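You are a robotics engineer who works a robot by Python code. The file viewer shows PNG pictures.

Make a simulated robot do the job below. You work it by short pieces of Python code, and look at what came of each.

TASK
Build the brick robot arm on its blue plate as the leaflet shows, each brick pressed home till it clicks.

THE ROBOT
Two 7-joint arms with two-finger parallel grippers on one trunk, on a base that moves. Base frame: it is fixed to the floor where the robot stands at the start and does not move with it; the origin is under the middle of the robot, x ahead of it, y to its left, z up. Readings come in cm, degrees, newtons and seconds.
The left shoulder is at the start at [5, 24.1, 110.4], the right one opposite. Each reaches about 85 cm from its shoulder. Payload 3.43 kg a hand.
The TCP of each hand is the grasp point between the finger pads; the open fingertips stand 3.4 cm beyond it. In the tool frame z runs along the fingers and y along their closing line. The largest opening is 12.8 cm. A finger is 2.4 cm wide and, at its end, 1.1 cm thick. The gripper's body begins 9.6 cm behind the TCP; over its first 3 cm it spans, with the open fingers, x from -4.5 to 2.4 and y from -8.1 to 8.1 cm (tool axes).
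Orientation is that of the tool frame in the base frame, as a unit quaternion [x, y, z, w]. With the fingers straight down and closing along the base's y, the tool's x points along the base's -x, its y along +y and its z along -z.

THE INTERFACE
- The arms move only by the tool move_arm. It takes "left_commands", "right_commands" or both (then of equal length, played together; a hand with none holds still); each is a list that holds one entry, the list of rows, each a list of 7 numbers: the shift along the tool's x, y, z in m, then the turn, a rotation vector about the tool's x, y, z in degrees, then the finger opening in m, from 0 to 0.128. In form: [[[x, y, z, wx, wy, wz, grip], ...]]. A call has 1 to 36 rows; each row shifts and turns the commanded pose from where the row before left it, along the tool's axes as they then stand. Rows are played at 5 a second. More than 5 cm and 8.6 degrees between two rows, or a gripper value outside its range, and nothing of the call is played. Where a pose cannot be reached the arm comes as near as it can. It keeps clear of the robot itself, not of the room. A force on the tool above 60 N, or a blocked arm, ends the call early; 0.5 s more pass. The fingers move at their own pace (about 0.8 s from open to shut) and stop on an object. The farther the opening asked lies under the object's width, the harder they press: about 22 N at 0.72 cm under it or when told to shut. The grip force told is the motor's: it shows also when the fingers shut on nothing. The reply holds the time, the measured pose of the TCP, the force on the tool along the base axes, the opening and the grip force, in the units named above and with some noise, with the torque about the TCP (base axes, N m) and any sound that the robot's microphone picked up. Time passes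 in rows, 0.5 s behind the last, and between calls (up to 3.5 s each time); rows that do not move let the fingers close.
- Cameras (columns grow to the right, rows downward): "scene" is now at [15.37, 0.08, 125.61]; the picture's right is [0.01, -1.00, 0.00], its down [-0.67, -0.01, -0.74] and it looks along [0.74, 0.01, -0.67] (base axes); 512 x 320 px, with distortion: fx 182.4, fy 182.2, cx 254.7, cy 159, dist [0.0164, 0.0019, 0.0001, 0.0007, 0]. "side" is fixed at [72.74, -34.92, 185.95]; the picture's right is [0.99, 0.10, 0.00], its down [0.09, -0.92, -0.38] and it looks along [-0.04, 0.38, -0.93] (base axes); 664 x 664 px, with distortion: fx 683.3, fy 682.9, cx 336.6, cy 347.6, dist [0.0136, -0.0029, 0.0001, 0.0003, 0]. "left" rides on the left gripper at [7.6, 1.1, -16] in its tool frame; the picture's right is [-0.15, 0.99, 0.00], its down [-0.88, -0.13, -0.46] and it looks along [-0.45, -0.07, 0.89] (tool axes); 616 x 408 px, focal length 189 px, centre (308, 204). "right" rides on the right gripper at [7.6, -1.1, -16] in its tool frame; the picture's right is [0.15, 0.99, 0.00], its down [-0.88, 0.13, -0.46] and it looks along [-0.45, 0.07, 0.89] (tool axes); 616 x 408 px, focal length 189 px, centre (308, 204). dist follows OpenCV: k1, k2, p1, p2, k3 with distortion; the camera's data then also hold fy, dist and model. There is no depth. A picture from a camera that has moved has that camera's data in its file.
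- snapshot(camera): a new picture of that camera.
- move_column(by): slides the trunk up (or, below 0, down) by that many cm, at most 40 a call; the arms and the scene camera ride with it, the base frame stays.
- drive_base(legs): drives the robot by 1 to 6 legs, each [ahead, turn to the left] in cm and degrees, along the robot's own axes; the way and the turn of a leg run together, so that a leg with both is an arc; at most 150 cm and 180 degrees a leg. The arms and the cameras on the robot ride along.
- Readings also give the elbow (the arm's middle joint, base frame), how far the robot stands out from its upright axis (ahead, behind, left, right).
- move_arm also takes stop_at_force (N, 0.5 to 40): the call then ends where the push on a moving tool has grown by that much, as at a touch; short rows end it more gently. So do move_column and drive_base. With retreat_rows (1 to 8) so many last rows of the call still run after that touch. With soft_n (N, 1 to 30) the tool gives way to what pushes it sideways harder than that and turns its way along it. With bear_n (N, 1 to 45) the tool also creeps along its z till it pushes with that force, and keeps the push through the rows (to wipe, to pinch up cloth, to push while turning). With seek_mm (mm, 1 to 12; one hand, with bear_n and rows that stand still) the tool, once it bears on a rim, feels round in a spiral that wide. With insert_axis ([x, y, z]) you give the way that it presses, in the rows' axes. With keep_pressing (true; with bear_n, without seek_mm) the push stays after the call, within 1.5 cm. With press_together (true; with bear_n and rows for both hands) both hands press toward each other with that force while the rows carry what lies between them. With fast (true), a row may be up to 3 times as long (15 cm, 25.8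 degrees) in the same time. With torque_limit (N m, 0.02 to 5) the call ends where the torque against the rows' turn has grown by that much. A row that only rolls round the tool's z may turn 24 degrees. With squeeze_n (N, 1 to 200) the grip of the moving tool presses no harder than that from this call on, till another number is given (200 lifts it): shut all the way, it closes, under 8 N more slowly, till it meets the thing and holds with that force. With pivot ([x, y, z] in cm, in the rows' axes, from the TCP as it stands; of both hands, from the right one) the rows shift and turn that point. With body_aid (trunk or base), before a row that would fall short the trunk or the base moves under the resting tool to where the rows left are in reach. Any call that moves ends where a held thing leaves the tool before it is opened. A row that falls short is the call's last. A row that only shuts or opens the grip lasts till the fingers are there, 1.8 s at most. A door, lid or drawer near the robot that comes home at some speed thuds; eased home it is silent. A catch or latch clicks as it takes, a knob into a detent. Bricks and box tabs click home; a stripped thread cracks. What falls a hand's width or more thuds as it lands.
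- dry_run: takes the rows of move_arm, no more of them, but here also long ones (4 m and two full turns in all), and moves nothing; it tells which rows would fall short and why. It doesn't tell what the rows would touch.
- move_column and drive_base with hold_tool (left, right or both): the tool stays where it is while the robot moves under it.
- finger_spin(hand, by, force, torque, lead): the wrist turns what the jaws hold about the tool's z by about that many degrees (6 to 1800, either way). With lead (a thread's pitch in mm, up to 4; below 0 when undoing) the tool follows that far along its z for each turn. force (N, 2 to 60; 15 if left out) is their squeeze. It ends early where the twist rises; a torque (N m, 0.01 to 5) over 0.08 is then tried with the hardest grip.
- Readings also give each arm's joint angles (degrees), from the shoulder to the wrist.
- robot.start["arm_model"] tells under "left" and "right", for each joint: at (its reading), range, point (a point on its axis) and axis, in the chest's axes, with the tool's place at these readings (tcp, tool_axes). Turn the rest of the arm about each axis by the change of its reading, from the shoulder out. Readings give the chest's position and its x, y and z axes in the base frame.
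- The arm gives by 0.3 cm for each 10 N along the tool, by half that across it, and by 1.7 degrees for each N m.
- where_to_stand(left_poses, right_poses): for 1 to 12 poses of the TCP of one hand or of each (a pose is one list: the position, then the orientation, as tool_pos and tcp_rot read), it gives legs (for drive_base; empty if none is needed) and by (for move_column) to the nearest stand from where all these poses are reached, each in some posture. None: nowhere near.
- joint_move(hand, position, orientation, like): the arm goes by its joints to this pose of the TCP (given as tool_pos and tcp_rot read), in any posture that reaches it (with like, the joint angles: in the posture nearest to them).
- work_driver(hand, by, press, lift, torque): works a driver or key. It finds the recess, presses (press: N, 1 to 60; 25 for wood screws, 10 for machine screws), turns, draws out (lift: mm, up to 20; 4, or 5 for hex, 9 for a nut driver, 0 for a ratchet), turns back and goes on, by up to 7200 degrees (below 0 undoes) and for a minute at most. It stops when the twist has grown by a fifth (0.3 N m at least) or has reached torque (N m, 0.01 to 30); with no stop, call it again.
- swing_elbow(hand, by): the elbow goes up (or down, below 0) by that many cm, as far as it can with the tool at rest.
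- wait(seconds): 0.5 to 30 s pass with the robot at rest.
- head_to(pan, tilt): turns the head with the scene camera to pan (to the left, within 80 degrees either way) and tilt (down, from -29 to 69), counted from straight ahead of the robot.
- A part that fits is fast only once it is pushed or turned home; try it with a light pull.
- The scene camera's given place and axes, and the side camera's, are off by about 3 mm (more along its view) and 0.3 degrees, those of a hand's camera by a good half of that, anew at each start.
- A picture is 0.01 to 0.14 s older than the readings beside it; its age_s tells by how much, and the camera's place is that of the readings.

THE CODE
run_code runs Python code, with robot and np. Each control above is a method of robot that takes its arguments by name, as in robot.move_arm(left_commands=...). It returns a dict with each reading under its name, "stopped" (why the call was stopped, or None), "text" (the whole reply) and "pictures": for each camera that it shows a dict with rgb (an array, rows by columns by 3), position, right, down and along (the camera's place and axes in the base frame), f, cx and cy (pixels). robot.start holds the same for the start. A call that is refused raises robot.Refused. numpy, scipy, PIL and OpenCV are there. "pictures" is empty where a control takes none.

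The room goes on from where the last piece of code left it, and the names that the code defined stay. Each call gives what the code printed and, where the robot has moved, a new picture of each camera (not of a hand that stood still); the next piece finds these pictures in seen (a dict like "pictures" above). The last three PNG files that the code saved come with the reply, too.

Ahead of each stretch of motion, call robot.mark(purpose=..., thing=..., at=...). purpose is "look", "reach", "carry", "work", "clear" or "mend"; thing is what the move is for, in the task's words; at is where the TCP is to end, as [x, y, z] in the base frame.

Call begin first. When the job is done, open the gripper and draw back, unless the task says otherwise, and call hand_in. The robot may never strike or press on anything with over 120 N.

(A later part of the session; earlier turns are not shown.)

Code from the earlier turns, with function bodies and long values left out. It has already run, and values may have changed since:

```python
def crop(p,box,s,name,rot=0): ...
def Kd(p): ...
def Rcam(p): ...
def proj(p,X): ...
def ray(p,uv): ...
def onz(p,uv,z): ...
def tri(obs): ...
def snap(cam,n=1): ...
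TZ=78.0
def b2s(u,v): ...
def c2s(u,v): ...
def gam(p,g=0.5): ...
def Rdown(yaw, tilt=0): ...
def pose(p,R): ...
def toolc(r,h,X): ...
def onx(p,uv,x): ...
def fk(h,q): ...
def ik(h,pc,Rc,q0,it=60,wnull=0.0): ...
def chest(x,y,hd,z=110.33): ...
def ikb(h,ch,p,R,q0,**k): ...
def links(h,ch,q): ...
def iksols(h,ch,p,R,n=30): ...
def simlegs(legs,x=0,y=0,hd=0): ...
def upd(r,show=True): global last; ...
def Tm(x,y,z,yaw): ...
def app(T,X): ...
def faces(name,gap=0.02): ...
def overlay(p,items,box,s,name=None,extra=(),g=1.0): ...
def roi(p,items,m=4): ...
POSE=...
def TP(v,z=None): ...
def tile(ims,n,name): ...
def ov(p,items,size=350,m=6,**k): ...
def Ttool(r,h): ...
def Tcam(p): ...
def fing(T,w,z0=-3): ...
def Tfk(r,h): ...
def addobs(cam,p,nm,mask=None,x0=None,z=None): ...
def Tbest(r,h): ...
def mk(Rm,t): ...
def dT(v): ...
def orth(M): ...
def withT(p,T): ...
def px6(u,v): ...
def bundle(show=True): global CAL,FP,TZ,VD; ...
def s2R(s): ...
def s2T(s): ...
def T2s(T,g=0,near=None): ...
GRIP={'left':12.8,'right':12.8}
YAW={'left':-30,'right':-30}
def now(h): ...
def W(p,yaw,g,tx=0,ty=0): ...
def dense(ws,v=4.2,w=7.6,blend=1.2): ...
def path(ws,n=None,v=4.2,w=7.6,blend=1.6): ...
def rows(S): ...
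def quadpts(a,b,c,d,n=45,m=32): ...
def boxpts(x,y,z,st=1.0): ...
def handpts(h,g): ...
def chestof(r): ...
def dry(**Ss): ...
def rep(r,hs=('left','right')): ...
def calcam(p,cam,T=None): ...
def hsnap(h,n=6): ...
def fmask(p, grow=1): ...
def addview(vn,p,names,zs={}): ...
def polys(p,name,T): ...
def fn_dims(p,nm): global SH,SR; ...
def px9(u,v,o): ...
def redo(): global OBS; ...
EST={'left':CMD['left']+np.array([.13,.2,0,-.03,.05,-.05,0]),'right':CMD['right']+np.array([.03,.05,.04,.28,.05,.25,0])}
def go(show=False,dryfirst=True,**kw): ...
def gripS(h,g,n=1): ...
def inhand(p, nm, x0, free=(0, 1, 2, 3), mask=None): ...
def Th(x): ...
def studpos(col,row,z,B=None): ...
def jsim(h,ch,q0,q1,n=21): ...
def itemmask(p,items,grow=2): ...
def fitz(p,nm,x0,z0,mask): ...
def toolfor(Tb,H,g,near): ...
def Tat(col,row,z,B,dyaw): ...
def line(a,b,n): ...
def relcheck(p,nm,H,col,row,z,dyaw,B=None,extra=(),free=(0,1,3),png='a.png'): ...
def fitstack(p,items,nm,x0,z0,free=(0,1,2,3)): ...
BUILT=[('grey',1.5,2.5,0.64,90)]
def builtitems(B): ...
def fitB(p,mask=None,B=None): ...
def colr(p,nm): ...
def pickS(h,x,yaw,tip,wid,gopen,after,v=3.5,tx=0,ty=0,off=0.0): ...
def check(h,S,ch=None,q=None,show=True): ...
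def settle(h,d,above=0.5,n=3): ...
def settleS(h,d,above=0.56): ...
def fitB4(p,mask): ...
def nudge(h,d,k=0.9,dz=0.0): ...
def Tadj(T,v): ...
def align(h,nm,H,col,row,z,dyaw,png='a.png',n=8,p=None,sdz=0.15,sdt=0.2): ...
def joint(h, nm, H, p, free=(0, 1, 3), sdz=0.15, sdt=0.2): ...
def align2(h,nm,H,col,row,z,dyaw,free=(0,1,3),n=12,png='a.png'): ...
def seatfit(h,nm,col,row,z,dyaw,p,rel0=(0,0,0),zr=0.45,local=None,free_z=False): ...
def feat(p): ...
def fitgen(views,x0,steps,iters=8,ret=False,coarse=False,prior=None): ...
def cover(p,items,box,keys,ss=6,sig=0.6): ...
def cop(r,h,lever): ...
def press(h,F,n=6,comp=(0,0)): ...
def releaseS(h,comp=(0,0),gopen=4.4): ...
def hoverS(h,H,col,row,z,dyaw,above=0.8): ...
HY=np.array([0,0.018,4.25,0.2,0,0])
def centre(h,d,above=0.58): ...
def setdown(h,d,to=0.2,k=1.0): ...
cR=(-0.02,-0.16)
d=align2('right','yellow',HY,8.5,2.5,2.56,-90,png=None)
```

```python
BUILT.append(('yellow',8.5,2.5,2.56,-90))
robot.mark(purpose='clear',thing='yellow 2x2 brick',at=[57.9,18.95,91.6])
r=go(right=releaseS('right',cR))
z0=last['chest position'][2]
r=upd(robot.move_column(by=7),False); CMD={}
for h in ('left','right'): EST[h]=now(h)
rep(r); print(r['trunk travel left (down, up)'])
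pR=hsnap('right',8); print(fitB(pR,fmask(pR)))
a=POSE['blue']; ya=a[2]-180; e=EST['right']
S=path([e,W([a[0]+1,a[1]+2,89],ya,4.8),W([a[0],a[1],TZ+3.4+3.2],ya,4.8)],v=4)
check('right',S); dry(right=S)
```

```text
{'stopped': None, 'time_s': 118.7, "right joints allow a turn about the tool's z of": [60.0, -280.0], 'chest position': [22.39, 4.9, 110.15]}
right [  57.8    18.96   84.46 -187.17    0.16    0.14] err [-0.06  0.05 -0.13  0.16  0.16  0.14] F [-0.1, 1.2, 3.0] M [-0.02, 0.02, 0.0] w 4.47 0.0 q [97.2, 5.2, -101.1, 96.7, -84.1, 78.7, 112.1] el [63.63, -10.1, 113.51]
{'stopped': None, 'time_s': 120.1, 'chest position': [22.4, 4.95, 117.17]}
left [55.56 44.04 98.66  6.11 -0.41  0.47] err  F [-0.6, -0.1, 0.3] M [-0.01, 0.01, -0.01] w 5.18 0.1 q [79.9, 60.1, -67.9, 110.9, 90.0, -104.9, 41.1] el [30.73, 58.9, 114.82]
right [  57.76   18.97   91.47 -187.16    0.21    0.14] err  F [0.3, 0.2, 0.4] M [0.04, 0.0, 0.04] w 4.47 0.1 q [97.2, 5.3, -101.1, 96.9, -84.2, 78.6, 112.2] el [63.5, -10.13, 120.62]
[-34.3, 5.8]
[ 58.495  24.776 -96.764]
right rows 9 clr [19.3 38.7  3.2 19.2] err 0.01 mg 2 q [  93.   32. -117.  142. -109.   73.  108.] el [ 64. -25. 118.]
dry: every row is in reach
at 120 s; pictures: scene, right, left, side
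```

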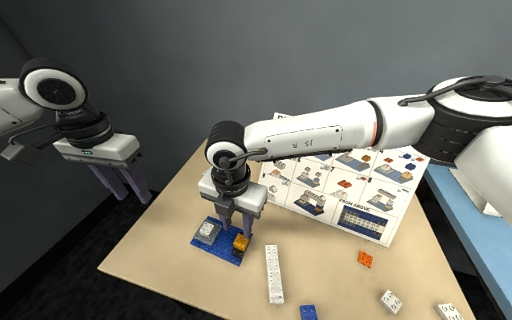

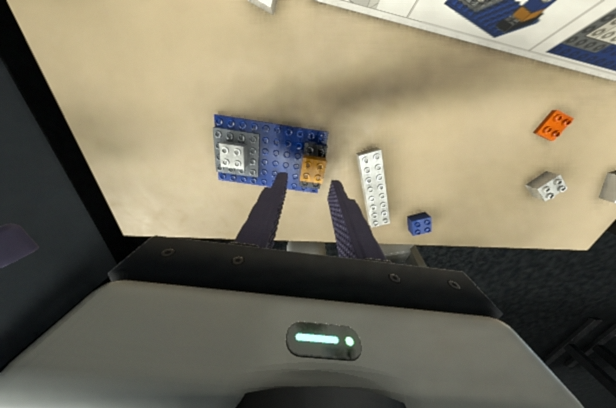

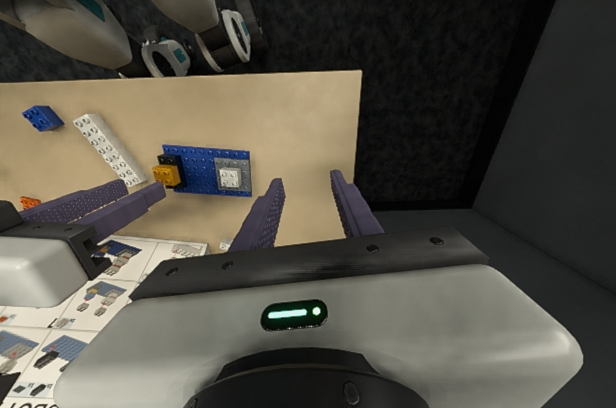

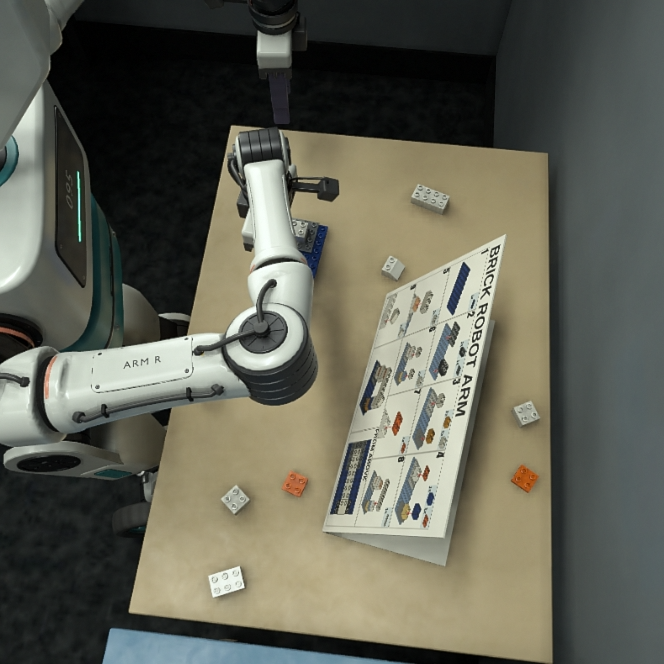

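```python
POSE['base']=[58.5,24.8,-96.8]
robot.mark(purpose='reach',thing='blue 2x2 brick',at=[a[0],a[1],TZ+4.25])
S=path([e,W([a[0]+2,a[1]+3,87.5],ya,4.8),W([a[0],a[1],TZ+3.4+3.0],ya,4.8)],v=4)
r=go(right=S)
def look(h,nm,png='a.png',n=8):
    p=hsnap(h,n); feat(p); s0=T2s(p['T'],0,YAW[h]); s0[2]=(s0[2]+EST[h][2])/2; s0[4:6]=(s0[4:6]+EST[h][4:6])/2; T=s2T(s0); q=calcam(p,h,T); q['T']=T
    x=addobs(h,q,nm,fmask(q)); x4=fitz(q,nm,x,TZ,fmask(q)); print(nm,x,'prior',np.array(POSE[nm]),'freez',x4)
    if png: ov(q,[(nm,TP(x))],600,m=14,name=png,g=0.8)
    dxy=s0[:2]-EST[h][:2]; print('read-cmd',dxy); xc=x.copy(); xc[:2]-=dxy; xc[2]-=s0[3]-EST[h][3]
    return xc
xa=look('right','blue')
Ss=calcam(snap('side',4),'side'); print('side',fitB(Ss)); ov(Ss,builtitems(fitB(Ss)),700,name='b.png');
```

```text
{'stopped': None, 'time_s': 122.3, "right joints allow a turn about the tool's z of": [70.0, -140.0], 'chest position': [22.44, 4.96, 116.84]}
right [  47.77   -0.91   84.19 -161.3     0.17   -0.49] err [-0.   -0.05 -0.12 -0.19  0.17 -0.49] F [0.5, 0.0, 0.7] M [-0.02, 0.0, 0.03] w 4.75 0.0 q [92.9, 32.5, -117.0, 142.1, -108.6, 72.4, 107.9] el [63.6, -24.79, 117.33]
blue [47.757 -0.808 18.45 ] prior [47.768 -0.865 18.889] freez [47.771 -0.801 18.539 77.953]
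read-cmd [-0.001 -0.048]
side [ 58.587  24.614 -96.847]
at 122 s; pictures: scene, right, side, a.png, b.png
```

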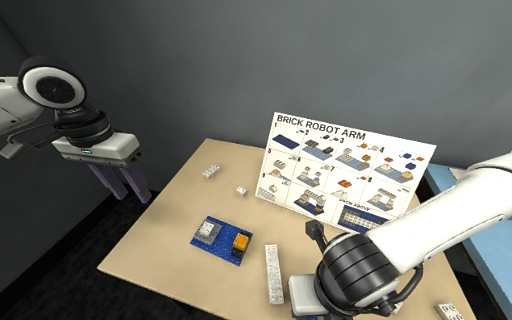

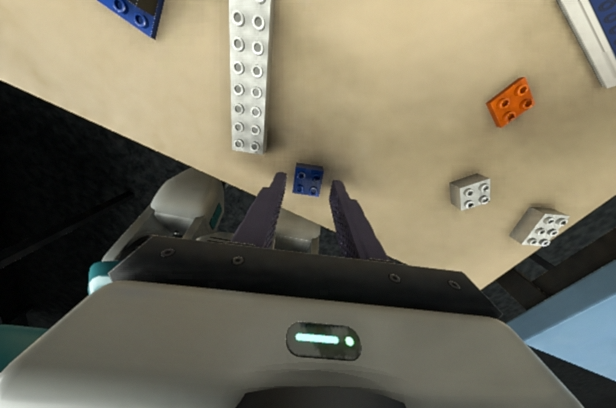

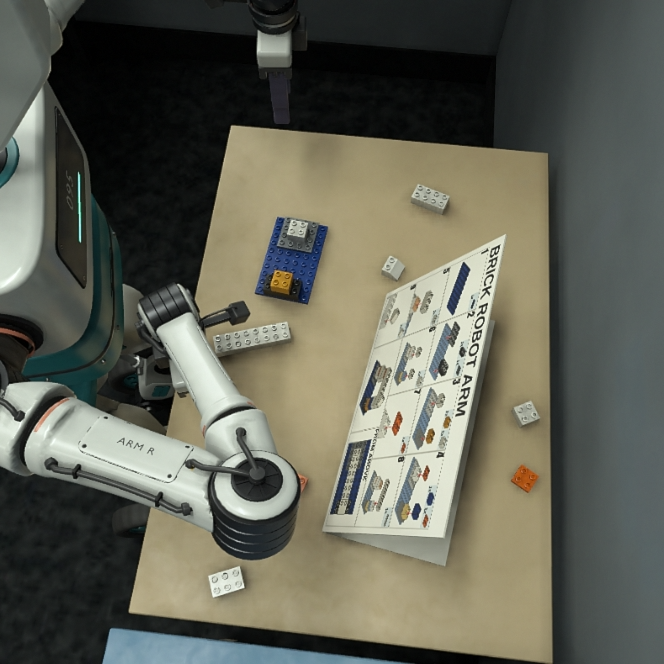

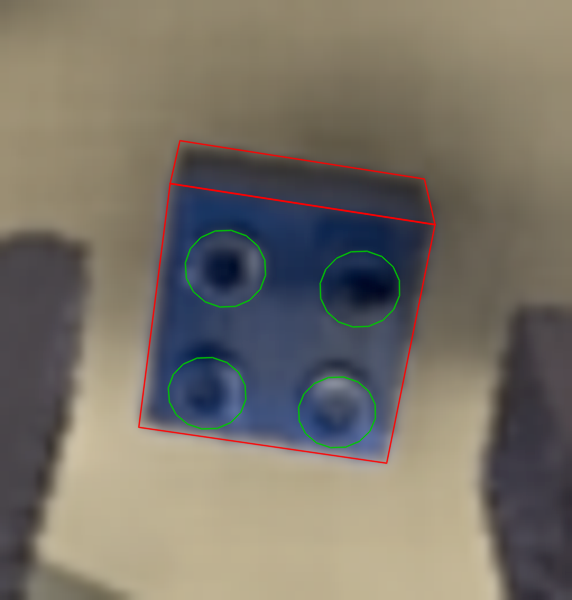

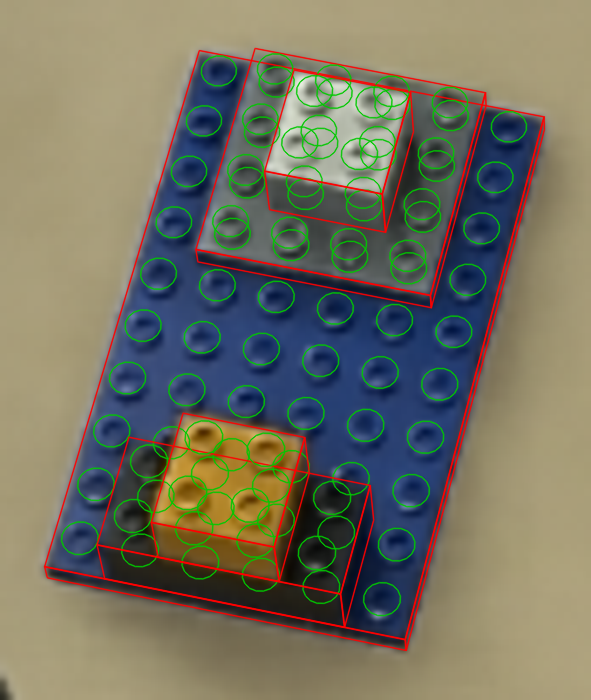

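```python
POSE['base']=[58.6,24.65,-96.85]
def press(h,F,n=6,comp=(0,0)):
    z0=EST[h].copy(); S=np.array([z0+np.r_[np.array(comp)*min(1,i/3.),0,0,0,0,0] for i in range(n+1)])
    r=go(**{h:S},bear_n=F)
    f=r[h+'_wrist_force'][2]; m=now(h)
    EST[h]=S[-1].copy(); EST[h][2]=m[2]-0.047*f
    print('HEARD',r.get('heard'),'cop',cop(r,h,4)); return r
def releaseS(h,comp=(0,0),gopen=4.4):
    e=EST[h].copy(); m=now(h); up=e.copy(); up[2]=m[2]+0.15; up[:2]-=0.8*np.array(comp); o=up.copy(); o[6]=gopen; o[2]+=0.15
    return np.array([e,(e+up)/2,up,up,o,o+[0,0,.2,0,0,0,0]])
H0=np.array([0,0.015,4.25,0.2,0,0])
sT=hoverS('right',H0,8.5,2.5,4.48,-90); sT[3]=POSE['base'][2]-90+0.0
S=pickS('right',xa,xa[2]-180,0.95,3.2,4.6,[W([xa[0]+.3,xa[1]+.3,87],xa[2]-180,0),W([55.5,10,90],-183,0)],v=3.5)
check('right',S); r=go(right=S)
robot.mark(purpose='carry',thing='blue 2x2 brick',at=[float(v) for v in sT[:3]-[0,0,.8]])
def holdfit(h,nm,H0,png='a.png'):
    p=hsnap(h,12); H=inhand(p,nm,H0,(0,1,3)); print('H',H,'freez',inhand(p,nm,H,(0,1,2,3))); ov(p,[(nm,p['T']@Th(H))],600,m=12,name=png,g=0.8); holdfit.p=p; return H
HU=holdfit('right','blue',H0)
```

```text
right rows 12 clr [19.2 41.1  1.  18.2] err 0.02 mg 2 q [  98.   20. -104.  117.  -88.   76.  114.] el [ 64. -18. 121.]
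{'stopped': None, 'time_s': 125.6, "right joints allow a turn about the tool's z of": [60.0, -280.0], 'chest position': [22.39, 4.89, 117.18]}
right [  55.55    9.86   89.92 -183.34   -0.19   -0.49] err [ 0.05 -0.14 -0.08 -0.34 -0.19 -0.49] F [0.1, -0.4, -0.5] M [0.0, 0.02, -0.03] w 3.1 19.5 q [97.3, 19.9, -104.2, 116.9, -88.5, 76.5, 114.0] el [64.27, -17.85, 120.05]
H [-0.012  0.003  4.25   0.253  0.     0.   ] freez [-0.101  0.017  4.484  0.384  0.     0.   ]
at 126 s; pictures: scene, right, side, a.png
```

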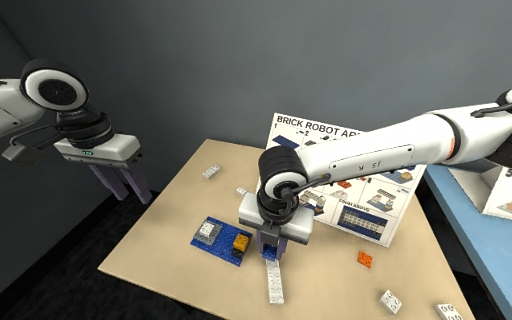

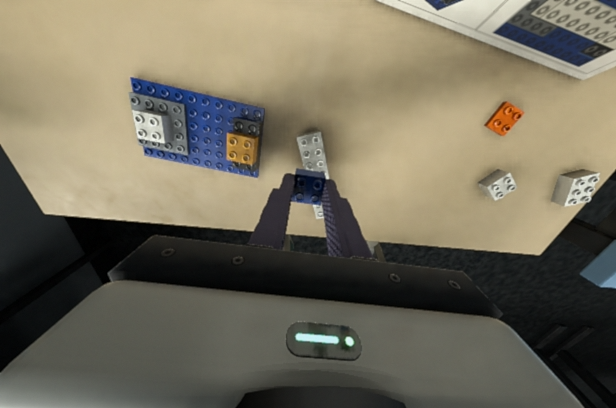

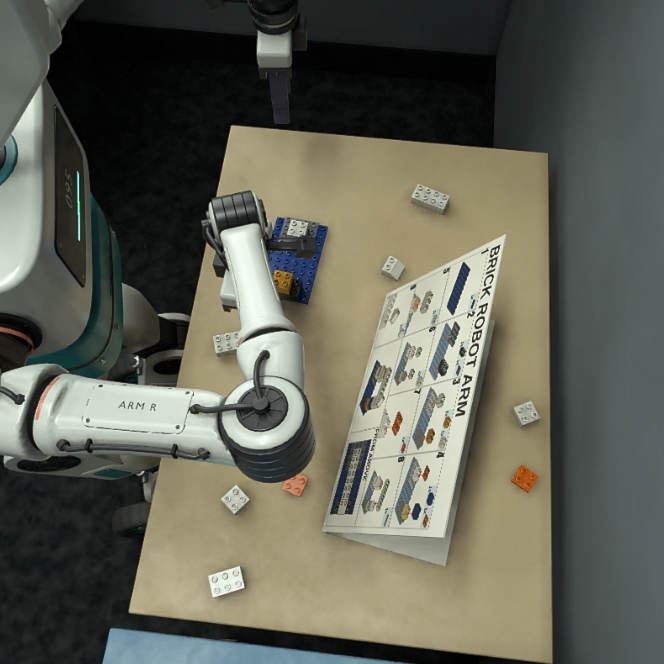

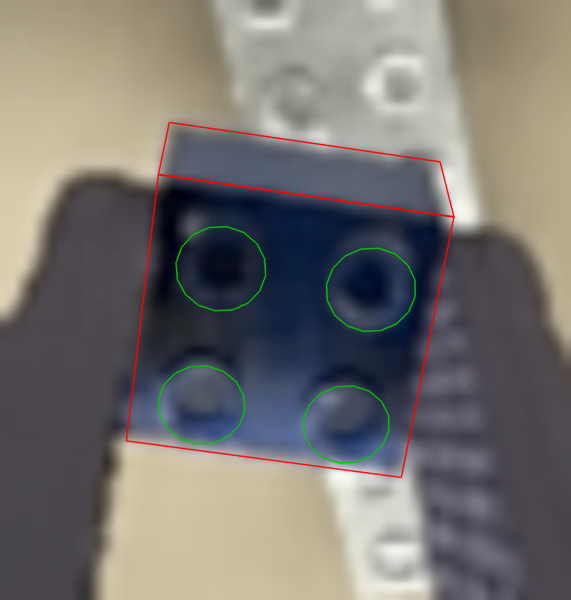

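```python
def fuse(h,k=0.4):
    d=now(h)-EST[h]; d[6]=0; EST[h]=EST[h]+k*d
fuse('right',0.7)
HU=np.array([-0.012,0.01,4.25,0.25,0,0])
e=EST['right']; sT=hoverS('right',HU,8.5,2.5,4.48,-90,0.72); sT[4:6]=e[4:6]; sT[:3]+=Th(HU)[:3,3]@(s2T(np.r_[sT[:4],0,0,0])[:3,:3]-s2T(sT)[:3,:3]).T
r=go(right=path([e,sT+[0,0,2,0,0,0,0],sT],v=2.5))
d=align2('right','blue',HU,8.5,2.5,4.48,-90); print(d)
```

```text
{'stopped': None, 'time_s': 127.3, "right joints allow a turn about the tool's z of": [60.0, -280.0], 'chest position': [22.39, 4.89, 117.18]}
right [  57.91   18.32   87.38 -186.81   -0.     -0.13] err [0.04 0.01 0.02 0.29 0.13 0.21] F [-0.5, -0.5, -0.7] M [0.01, 0.02, 0.0] w 3.1 19.6 q [92.7, 5.6, -104.0, 96.5, -88.7, 76.0, 112.0] el [63.45, -10.02, 117.88]
joint: H [-0.027 -0.013  4.25  -0.357] rel [-0.103 -0.072  0.743] [ 0.019 -0.219 -0.382]
base [ 58.518  24.63  -96.797] tool z,tilt [87.392 -0.049 -0.189] (read [87.382 -0.001 -0.127] cmd [87.359 -0.13  -0.342] )
  rel [-0.121 -0.048  0.753] [ 0.048 -0.189  0.234]
[-0.126 -0.034 -0.753 -0.234  0.     0.     0.   ]
at 127 s; pictures: scene, right, side, a.png
```

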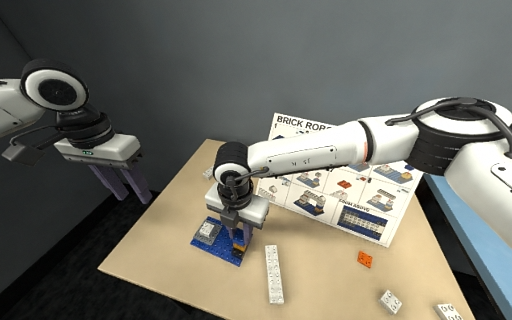

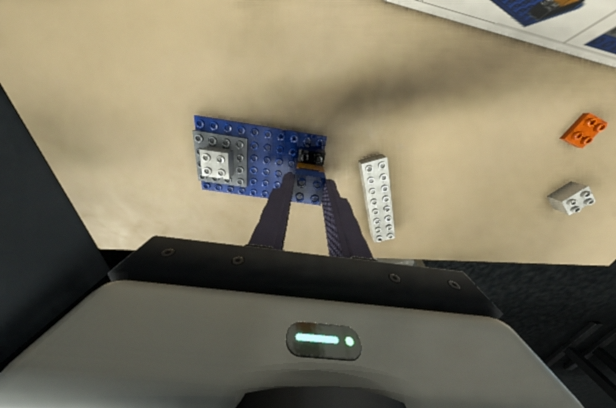

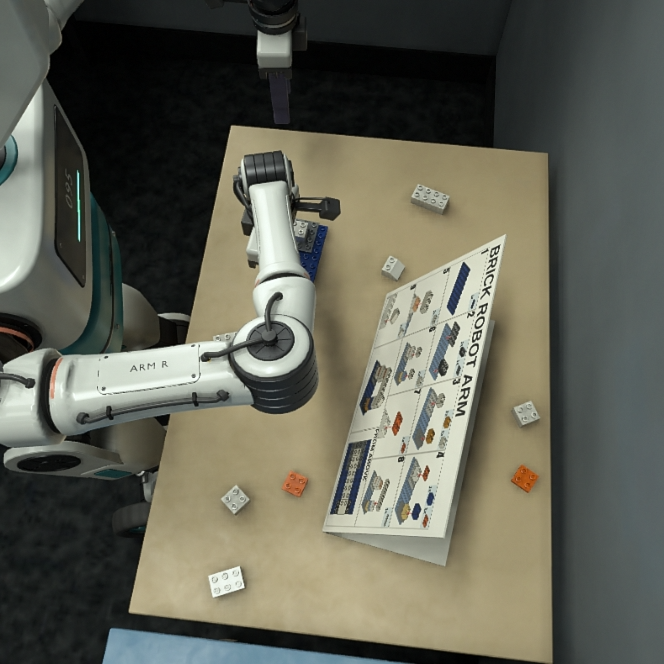

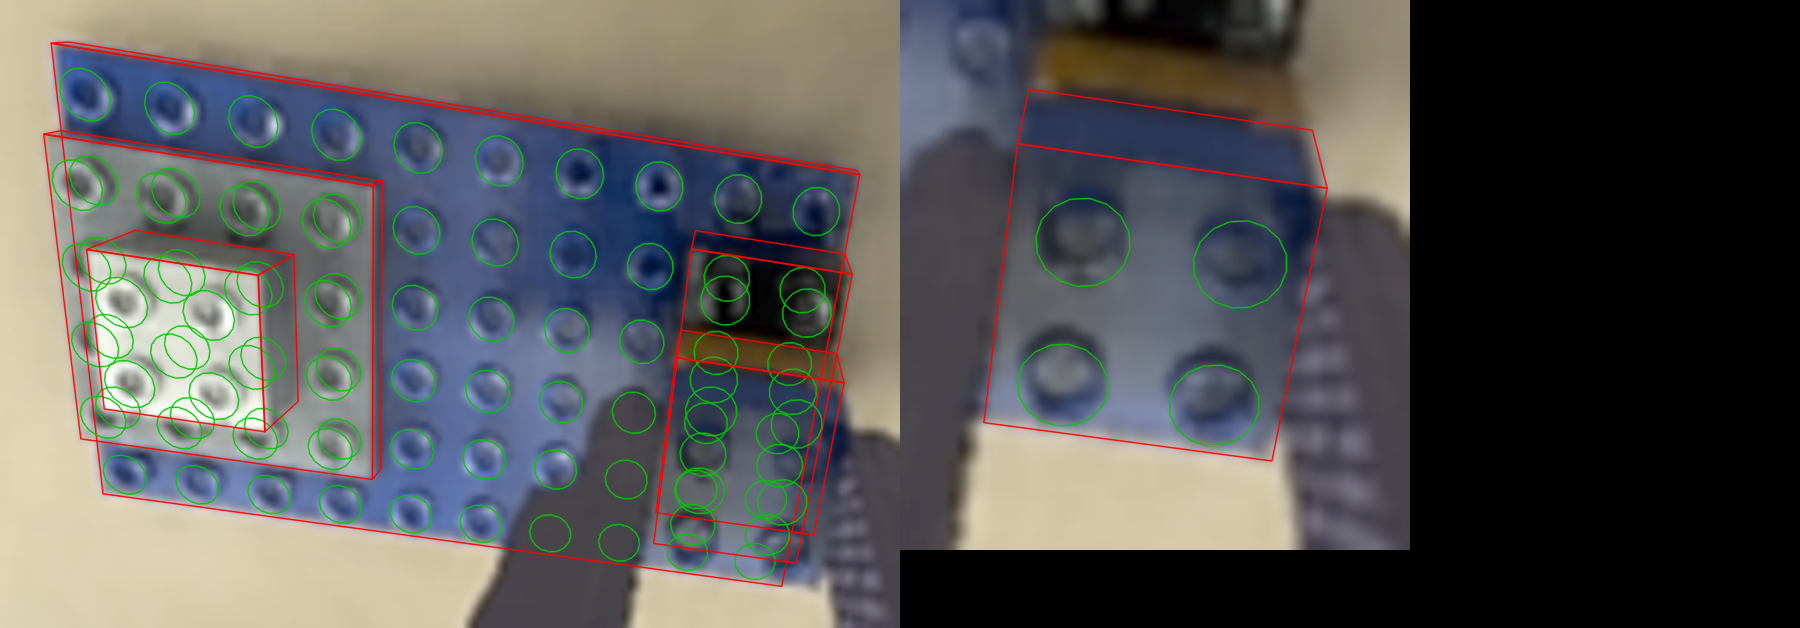

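```python
centre('right',np.array([-0.125,-0.045,-0.75,0,0,0,0]))
d=align2('right','blue',HU,8.5,2.5,4.48,-90,png=None); print(d)
```

```text
{'stopped': None, 'time_s': 127.8, "right joints allow a turn about the tool's z of": [60.0, -280.0], 'chest position': [22.39, 4.89, 117.18]}
right [  57.76   18.31   87.22 -186.77    0.09   -0.05] err [0.   0.04 0.03 0.33 0.22 0.29] F [0.5, 0.3, -0.3] M [-0.01, -0.02, 0.0] w 3.1 19.7 q [92.6, 5.6, -104.2, 96.9, -89.1, 75.8, 112.4] el [63.98, -10.36, 117.97]
joint: H [-0.025  0.003  4.25   1.098] rel [0.092 0.005 0.582] [ 0.031 -0.222  1.097]
base [ 58.563  24.657 -96.771] tool z,tilt [87.216 -0.012 -0.227] (read [87.22   0.086 -0.051] cmd [87.189 -0.13  -0.342] )
  rel [0.081 0.013 0.577] [ 0.012 -0.227  0.248]
[ 0.082  0.004 -0.577 -0.248  0.     0.     0.   ]
at 128 s; pictures: scene, side
```

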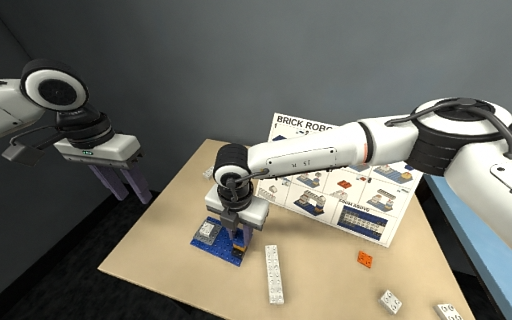

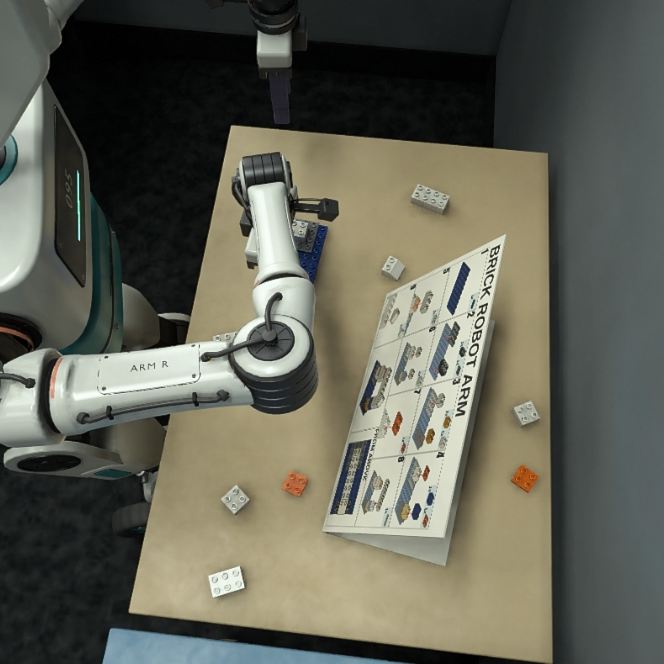

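```python
robot.mark(purpose='work',thing='blue 2x2 brick',at=[57.8,18.3,86.65])
setdown('right',np.array([0.055,0.0,-0.58,0,0,0,0]),to=0.2)
d=align2('right','blue',HU,8.5,2.5,4.48,-90,png=None); print(d)
```

```text
{'stopped': None, 'time_s': 128.9, 'left_mean force': [0.15, 0.01, -0.19], 'right_mean force': [-0.03, -0.64, 3.88], "right joints allow a turn about the tool's z of": [60.0, -280.0], 'chest position': [22.37, 4.88, 117.19]}
right [  57.78   18.3    87.01 -186.86    0.01   -0.11] err [-0.03  0.03  0.2   0.24  0.14  0.23] F [0.6, -0.7, 4.3] M [-0.02, 0.02, -0.03] w 3.1 19.6 q [92.3, 5.5, -104.3, 96.6, -89.2, 75.7, 112.3] el [63.62, -10.11, 117.81]
joint: H [-0.055  0.001  4.25   0.144] rel [ 0.003 -0.009  0.394] [ 0.064 -0.258  0.216]
base [ 58.482  24.648 -96.919] tool z,tilt [87.015 -0.002 -0.268] (read [87.005  0.01  -0.108] cmd [86.809 -0.13  -0.342] )
  rel [-0.036 -0.     0.376] [ 0.001 -0.268  0.304]
[-0.036  0.004 -0.376 -0.304  0.     0.     0.   ]
at 129 s; pictures: scene, side
```

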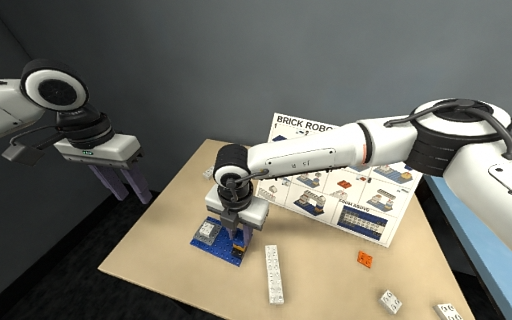

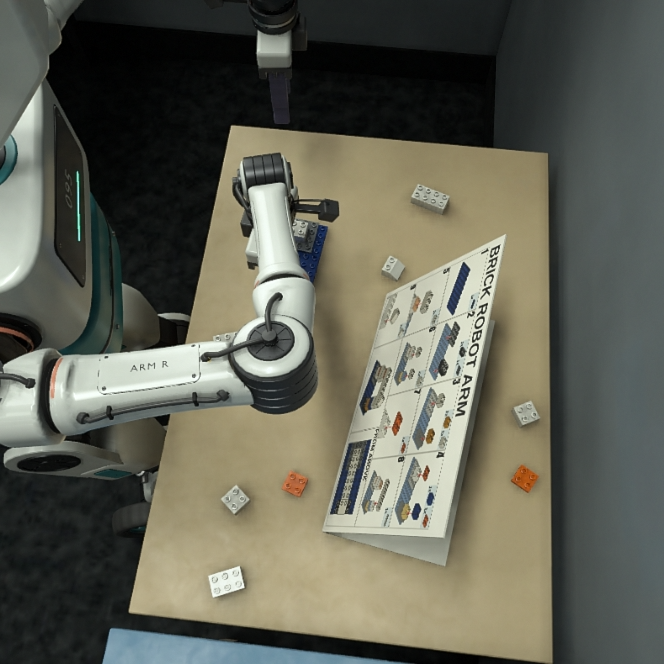

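```python
cR=(-0.03,-0.18)
r=press('right',31,6,cR)
d=align2('right','blue',HU,8.5,2.5,4.48,-90,png=None); print(d)
```

```text
{'stopped': None, 'time_s': 130.3, 'left_mean force': [0.09, 0.1, 0.07], 'right_mean force': [-0.51, -1.94, 28.43], "right joints allow a turn about the tool's z of": [60.0, -280.0], 'chest position': [22.32, 4.89, 117.27], 'heard': 'click'}
right [  57.83   18.37   86.59 -186.85    0.42    0.24] err [ 0.05  0.28 -0.22  0.25  0.56  0.58] F [-0.1, -1.5, 28.4] M [-0.12, 0.0, -0.02] w 3.1 20.2 q [91.7, 5.6, -104.7, 96.6, -90.2, 75.0, 112.4] el [64.04, -10.2, 117.71]
HEARD click cop [ 0.014 -0.211]
joint: H [-0.102  0.015  4.25   0.128] rel [ 0.028 -0.019 -0.085] [-0.181 -0.006  0.31 ]
base [ 58.546  24.7   -96.897] tool z,tilt [86.554  0.175  0.027] (read [86.591  0.425  0.243] cmd [85.256 -0.13  -0.342] )
  rel [-0.037 -0.031 -0.085] [-0.175  0.027  0.3  ]
[-0.041 -0.027  0.085 -0.3    0.     0.     0.   ]
at 130 s; pictures: scene, right, side
```

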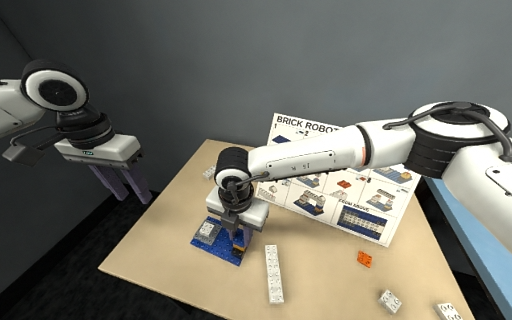

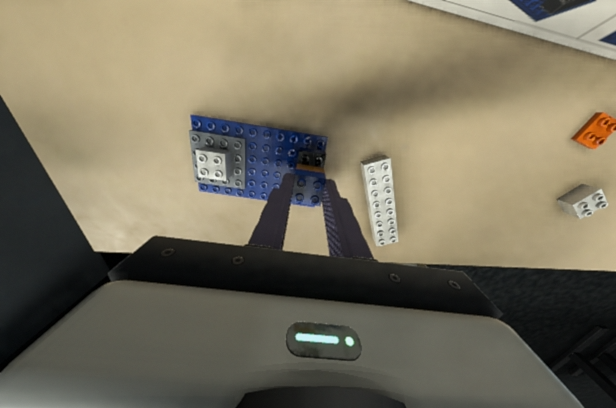

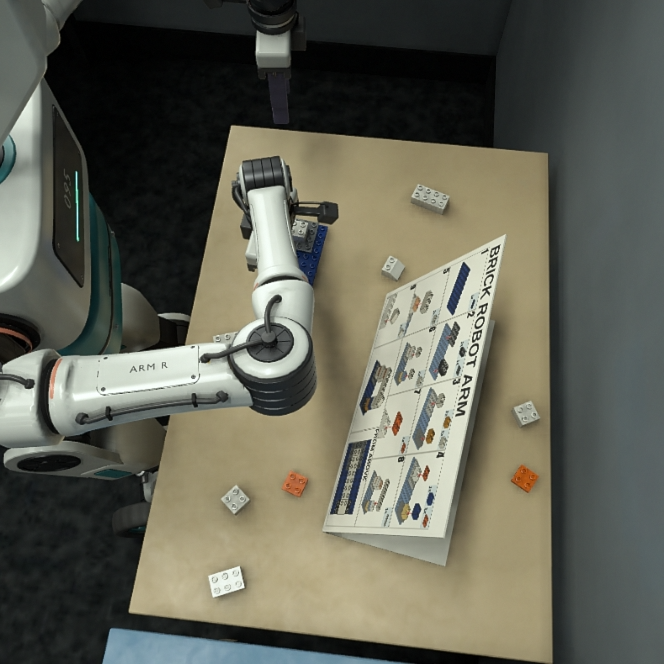

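```python
BUILT.append(('blue',8.5,2.5,4.48,-90))
a=POSE['orA']; ya=a[2]-180
robot.mark(purpose='reach',thing='orange 2x2 plate',at=[a[0],a[1],TZ+3.6])
Rl=releaseS('right',cR); o=Rl[-1]
S=np.vstack([Rl[:-1],path([o,o+[0,0,3.5,0,0,0,0],W([a[0]-2,a[1]+4,88],ya,4.8),W([a[0],a[1],TZ+3.4+2.5],ya,4.8)],v=4)])
check('right',S); r=go(right=S); fuse('right')
xa=look('right','orA')
Ss=calcam(snap('side',4),'side'); xs=fitB(Ss); print('side',xs); ov(Ss,builtitems(xs),700,name='b.png');
```

```text
right rows 17 clr [ 4.9 32.1  2.5 16.2] err 0.01 mg 16 q [  95.   69. -117.  124. -101.   71.   89.] el [ 53. -41. 118.]
{'stopped': None, 'time_s': 134.3, "right joints allow a turn about the tool's z of": [80.0, -260.0], 'chest position': [22.41, 4.98, 117.28]}
right [  64.02  -15.25   83.7  -198.32    0.15    0.03] err [-0.03  0.01 -0.11  0.2   0.15  0.03] F [0.0, 0.2, -1.0] M [0.02, -0.02, 0.03] w 4.76 0.1 q [93.5, 69.6, -114.9, 123.9, -101.5, 71.3, 88.9] el [52.89, -41.32, 117.16]
orA [ 64.009 -15.102 -18.282] prior [ 64.046 -15.259 -18.518] freez [ 64.041 -15.107 -18.447  78.003]
read-cmd [-0.016  0.007]
side [ 58.444  24.551 -97.399]
at 134 s; pictures: scene, right, side, a.png, b.png
```

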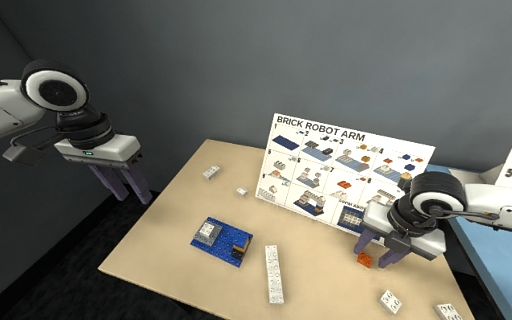

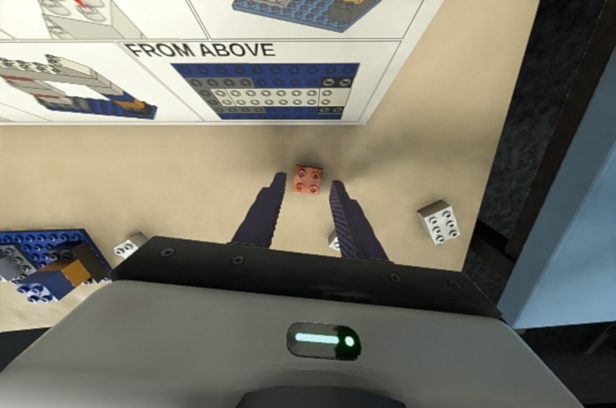

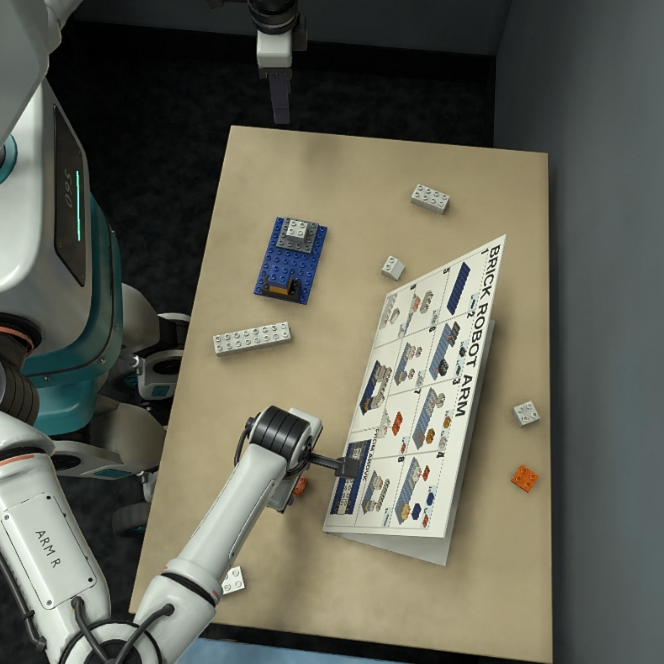

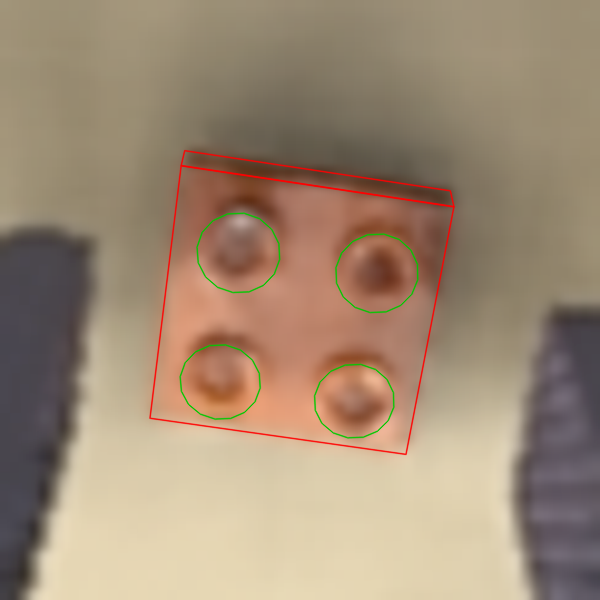

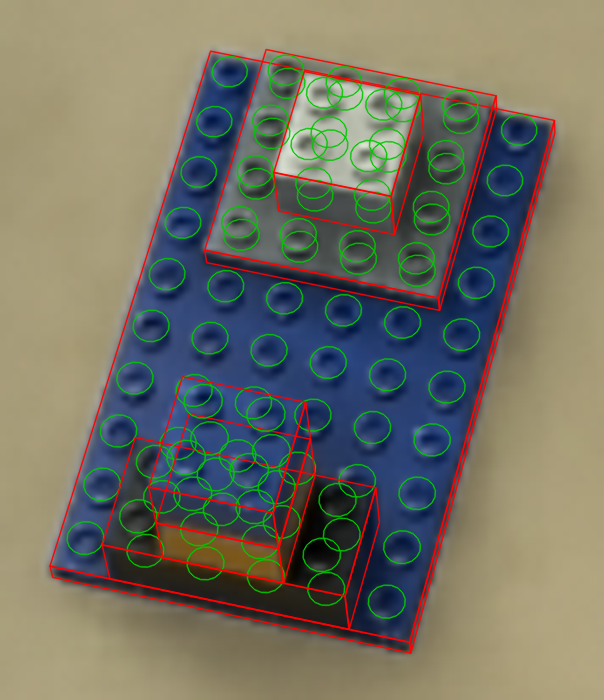

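```python
POSE['base']=[58.42,24.58,-97.4]
S=pickS('right',xa,xa[2]-180,0.2,3.2,4.6,[]); r=go(right=S); fuse('right')
zH=(now('right')[2]+EST['right'][2])/2-TZ; print(zH)
HO=holdfit('right','orA',[0,0.015,zH,0.2,0,0])
```

```text
{'stopped': None, 'time_s': 136.1, 'left_mean force': [0.23, -0.52, 0.16], 'right_mean force': [0.04, 0.29, 0.23], "right joints allow a turn about the tool's z of": [80.0, -260.0], 'chest position': [22.41, 4.98, 117.28]}
right [  64.12  -14.99   81.51 -198.34    0.16    0.12] err [0.1  0.12 0.   0.06 0.16 0.12] F [-0.1, 1.1, 1.2] M [0.0, -0.01, -0.02] w 3.09 20.4 q [90.4, 67.8, -115.8, 122.1, -104.2, 68.4, 90.0] el [53.52, -40.82, 116.82]
3.602315716087091
H [-0.086  0.014  3.602 -2.328  0.     0.   ] freez [-0.035  0.02   3.468 -2.168  0.     0.   ]
at 136 s; pictures: scene, right, side, a.png
```

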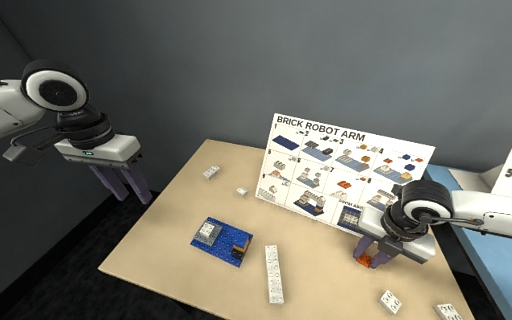

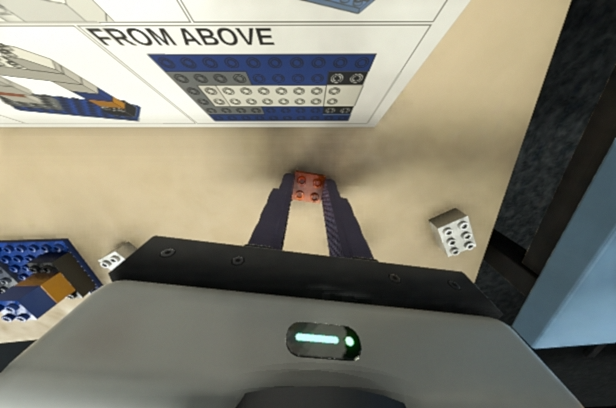

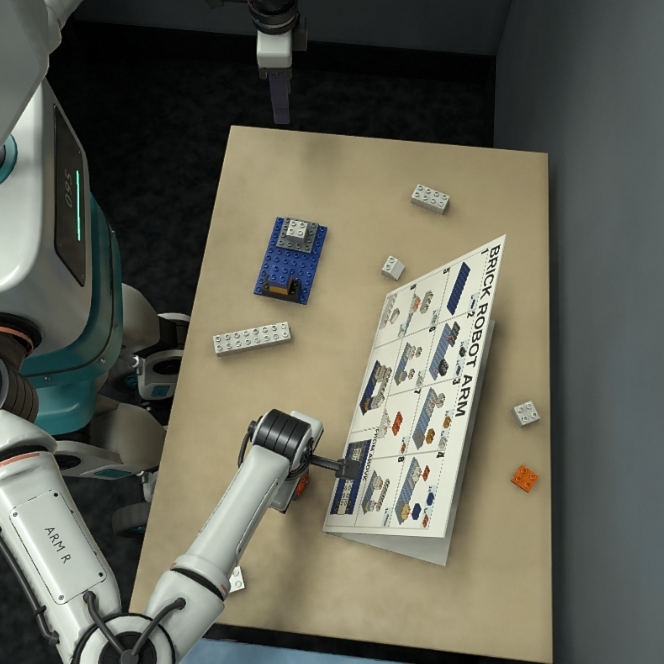

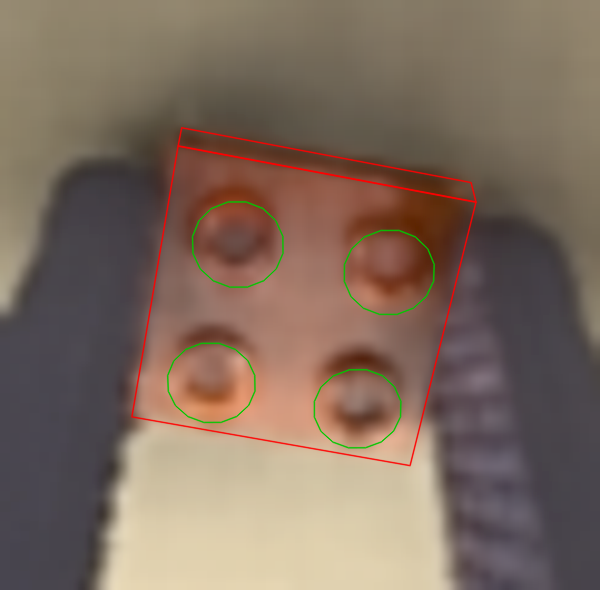

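```python
HO=np.array([-0.06,0.015,3.55,-0.8,0,0])
def hoverS(h,H,col,row,z,dyaw,above=0.75):
    sT=toolfor(Tat(col,row,TZ+z+above,POSE['base'],dyaw),H,GRIP[h],YAW[h]); return sT
sT=hoverS('right',HO,1.5,2.5,3.2,-90); e=EST['right']; print(sT)
robot.mark(purpose='carry',thing='orange 2x2 plate',at=[float(v) for v in sT[:3]-[0,0,.75]])
S=path([e,e+[-0.5,0.5,5,0,0,0,0],W([61,8,91],-190,2.2),W([59.3,26,91],sT[3],2.2),sT+[0,0,2.2,0,0,0,0],sT],v=4,blend=1.4)
check('right',S); r=go(right=S); fuse('right')
d=align2('right','orA',HO,1.5,2.5,3.2,-90); print(d)
```

```text
[  59.1     29.348   85.409 -186.6      0.       0.       2.2  ]
right rows 16 clr [ 4.5 32.1  0.2 15.1] err 0.01 mg 8 q [  87.  -15. -103.   65.  -87.   78.  101.] el [ 59.  -0. 115.]
{'stopped': None, 'time_s': 139.8, "right joints allow a turn about the tool's z of": [70.0, -270.0], 'chest position': [22.41, 4.98, 117.3]}
right [  59.08   29.49   85.37 -186.65   -0.18    0.03] err [-0.02  0.15 -0.04 -0.05 -0.18  0.03] F [-0.3, 0.0, 1.2] M [0.04, 0.0, -0.02] w 3.09 20.0 q [87.4, -15.6, -103.8, 63.7, -86.4, 77.4, 100.6] el [58.85, 0.09, 115.68]
joint: H [-0.052  0.003  3.55  -1.203] rel [ 0.003 -0.088  0.753] [ 0.199 -0.009 -0.472]
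base [ 58.405  24.636 -97.383] tool z,tilt [85.416 -0.178  0.026] (read [85.369 -0.178  0.025] cmd [85.393 -0.071  0.01 ] )
  rel [ 0.01  -0.078  0.757] [ 0.178  0.028 -0.07 ]
[-0.    -0.079 -0.757  0.07   0.     0.     0.   ]
at 140 s; pictures: scene, right, side, a.png
```

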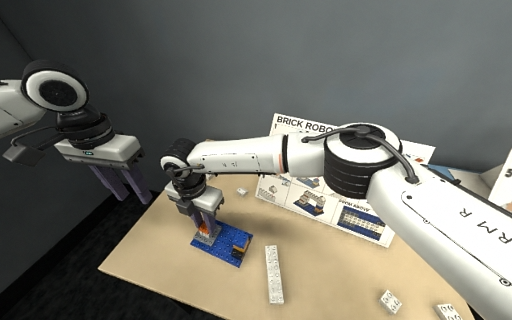

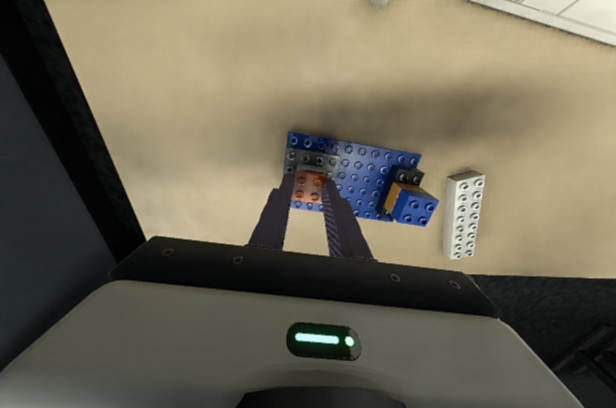

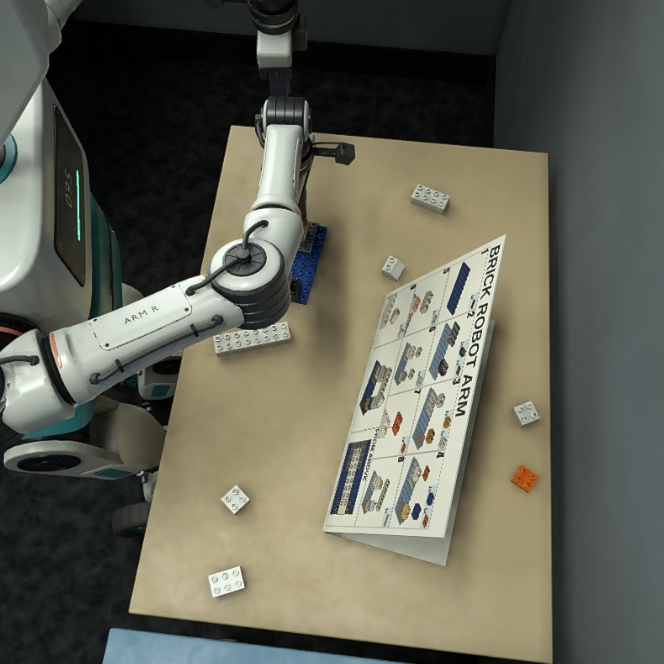

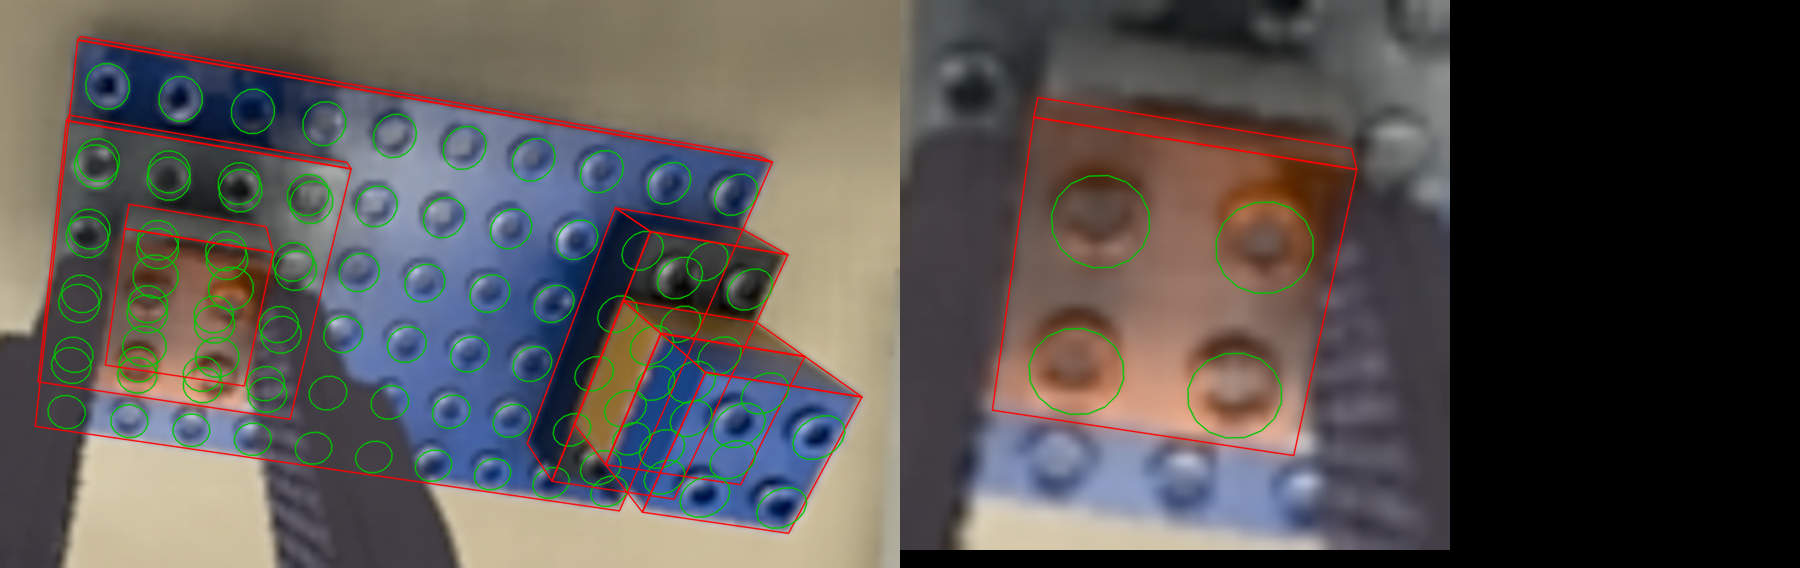

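```python
robot.mark(purpose='work',thing='orange 2x2 plate',at=[59.08,29.4,84.65])
setdown('right',np.array([0.0,-0.07,-0.755,0,0,0,0]),to=0.22)
d=align2('right','orA',HO,1.5,2.5,3.2,-90); print(d)
```

```text
{'stopped': None, 'time_s': 140.8, 'left_mean force': [0.06, 0.12, -0.37], 'right_mean force': [0.06, -0.84, 4.4], "right joints allow a turn about the tool's z of": [70.0, -270.0], 'chest position': [22.38, 4.96, 117.31]}
right [  59.1    29.38   85.01 -186.62   -0.2     0.01] err [ 0.01  0.04  0.15 -0.   -0.13 -0.01] F [-0.1, -0.8, 4.7] M [-0.02, -0.01, -0.01] w 3.09 20.2 q [87.0, -15.5, -104.1, 63.7, -86.6, 77.1, 100.5] el [59.24, 0.23, 115.14]
joint: H [-0.057  0.016  3.55  -0.57 ] rel [0.003 0.031 0.427] [0.166 0.051 0.321]
base [ 58.428  24.633 -97.543] tool z,tilt [85.083 -0.148  0.056] (read [85.008 -0.201  0.005] cmd [84.858 -0.071  0.01 ] )
  rel [0.014 0.033 0.424] [0.147 0.058 0.12 ]
[ 0.018  0.031 -0.424 -0.12   0.     0.     0.   ]
at 141 s; pictures: scene, right, side, a.png
```

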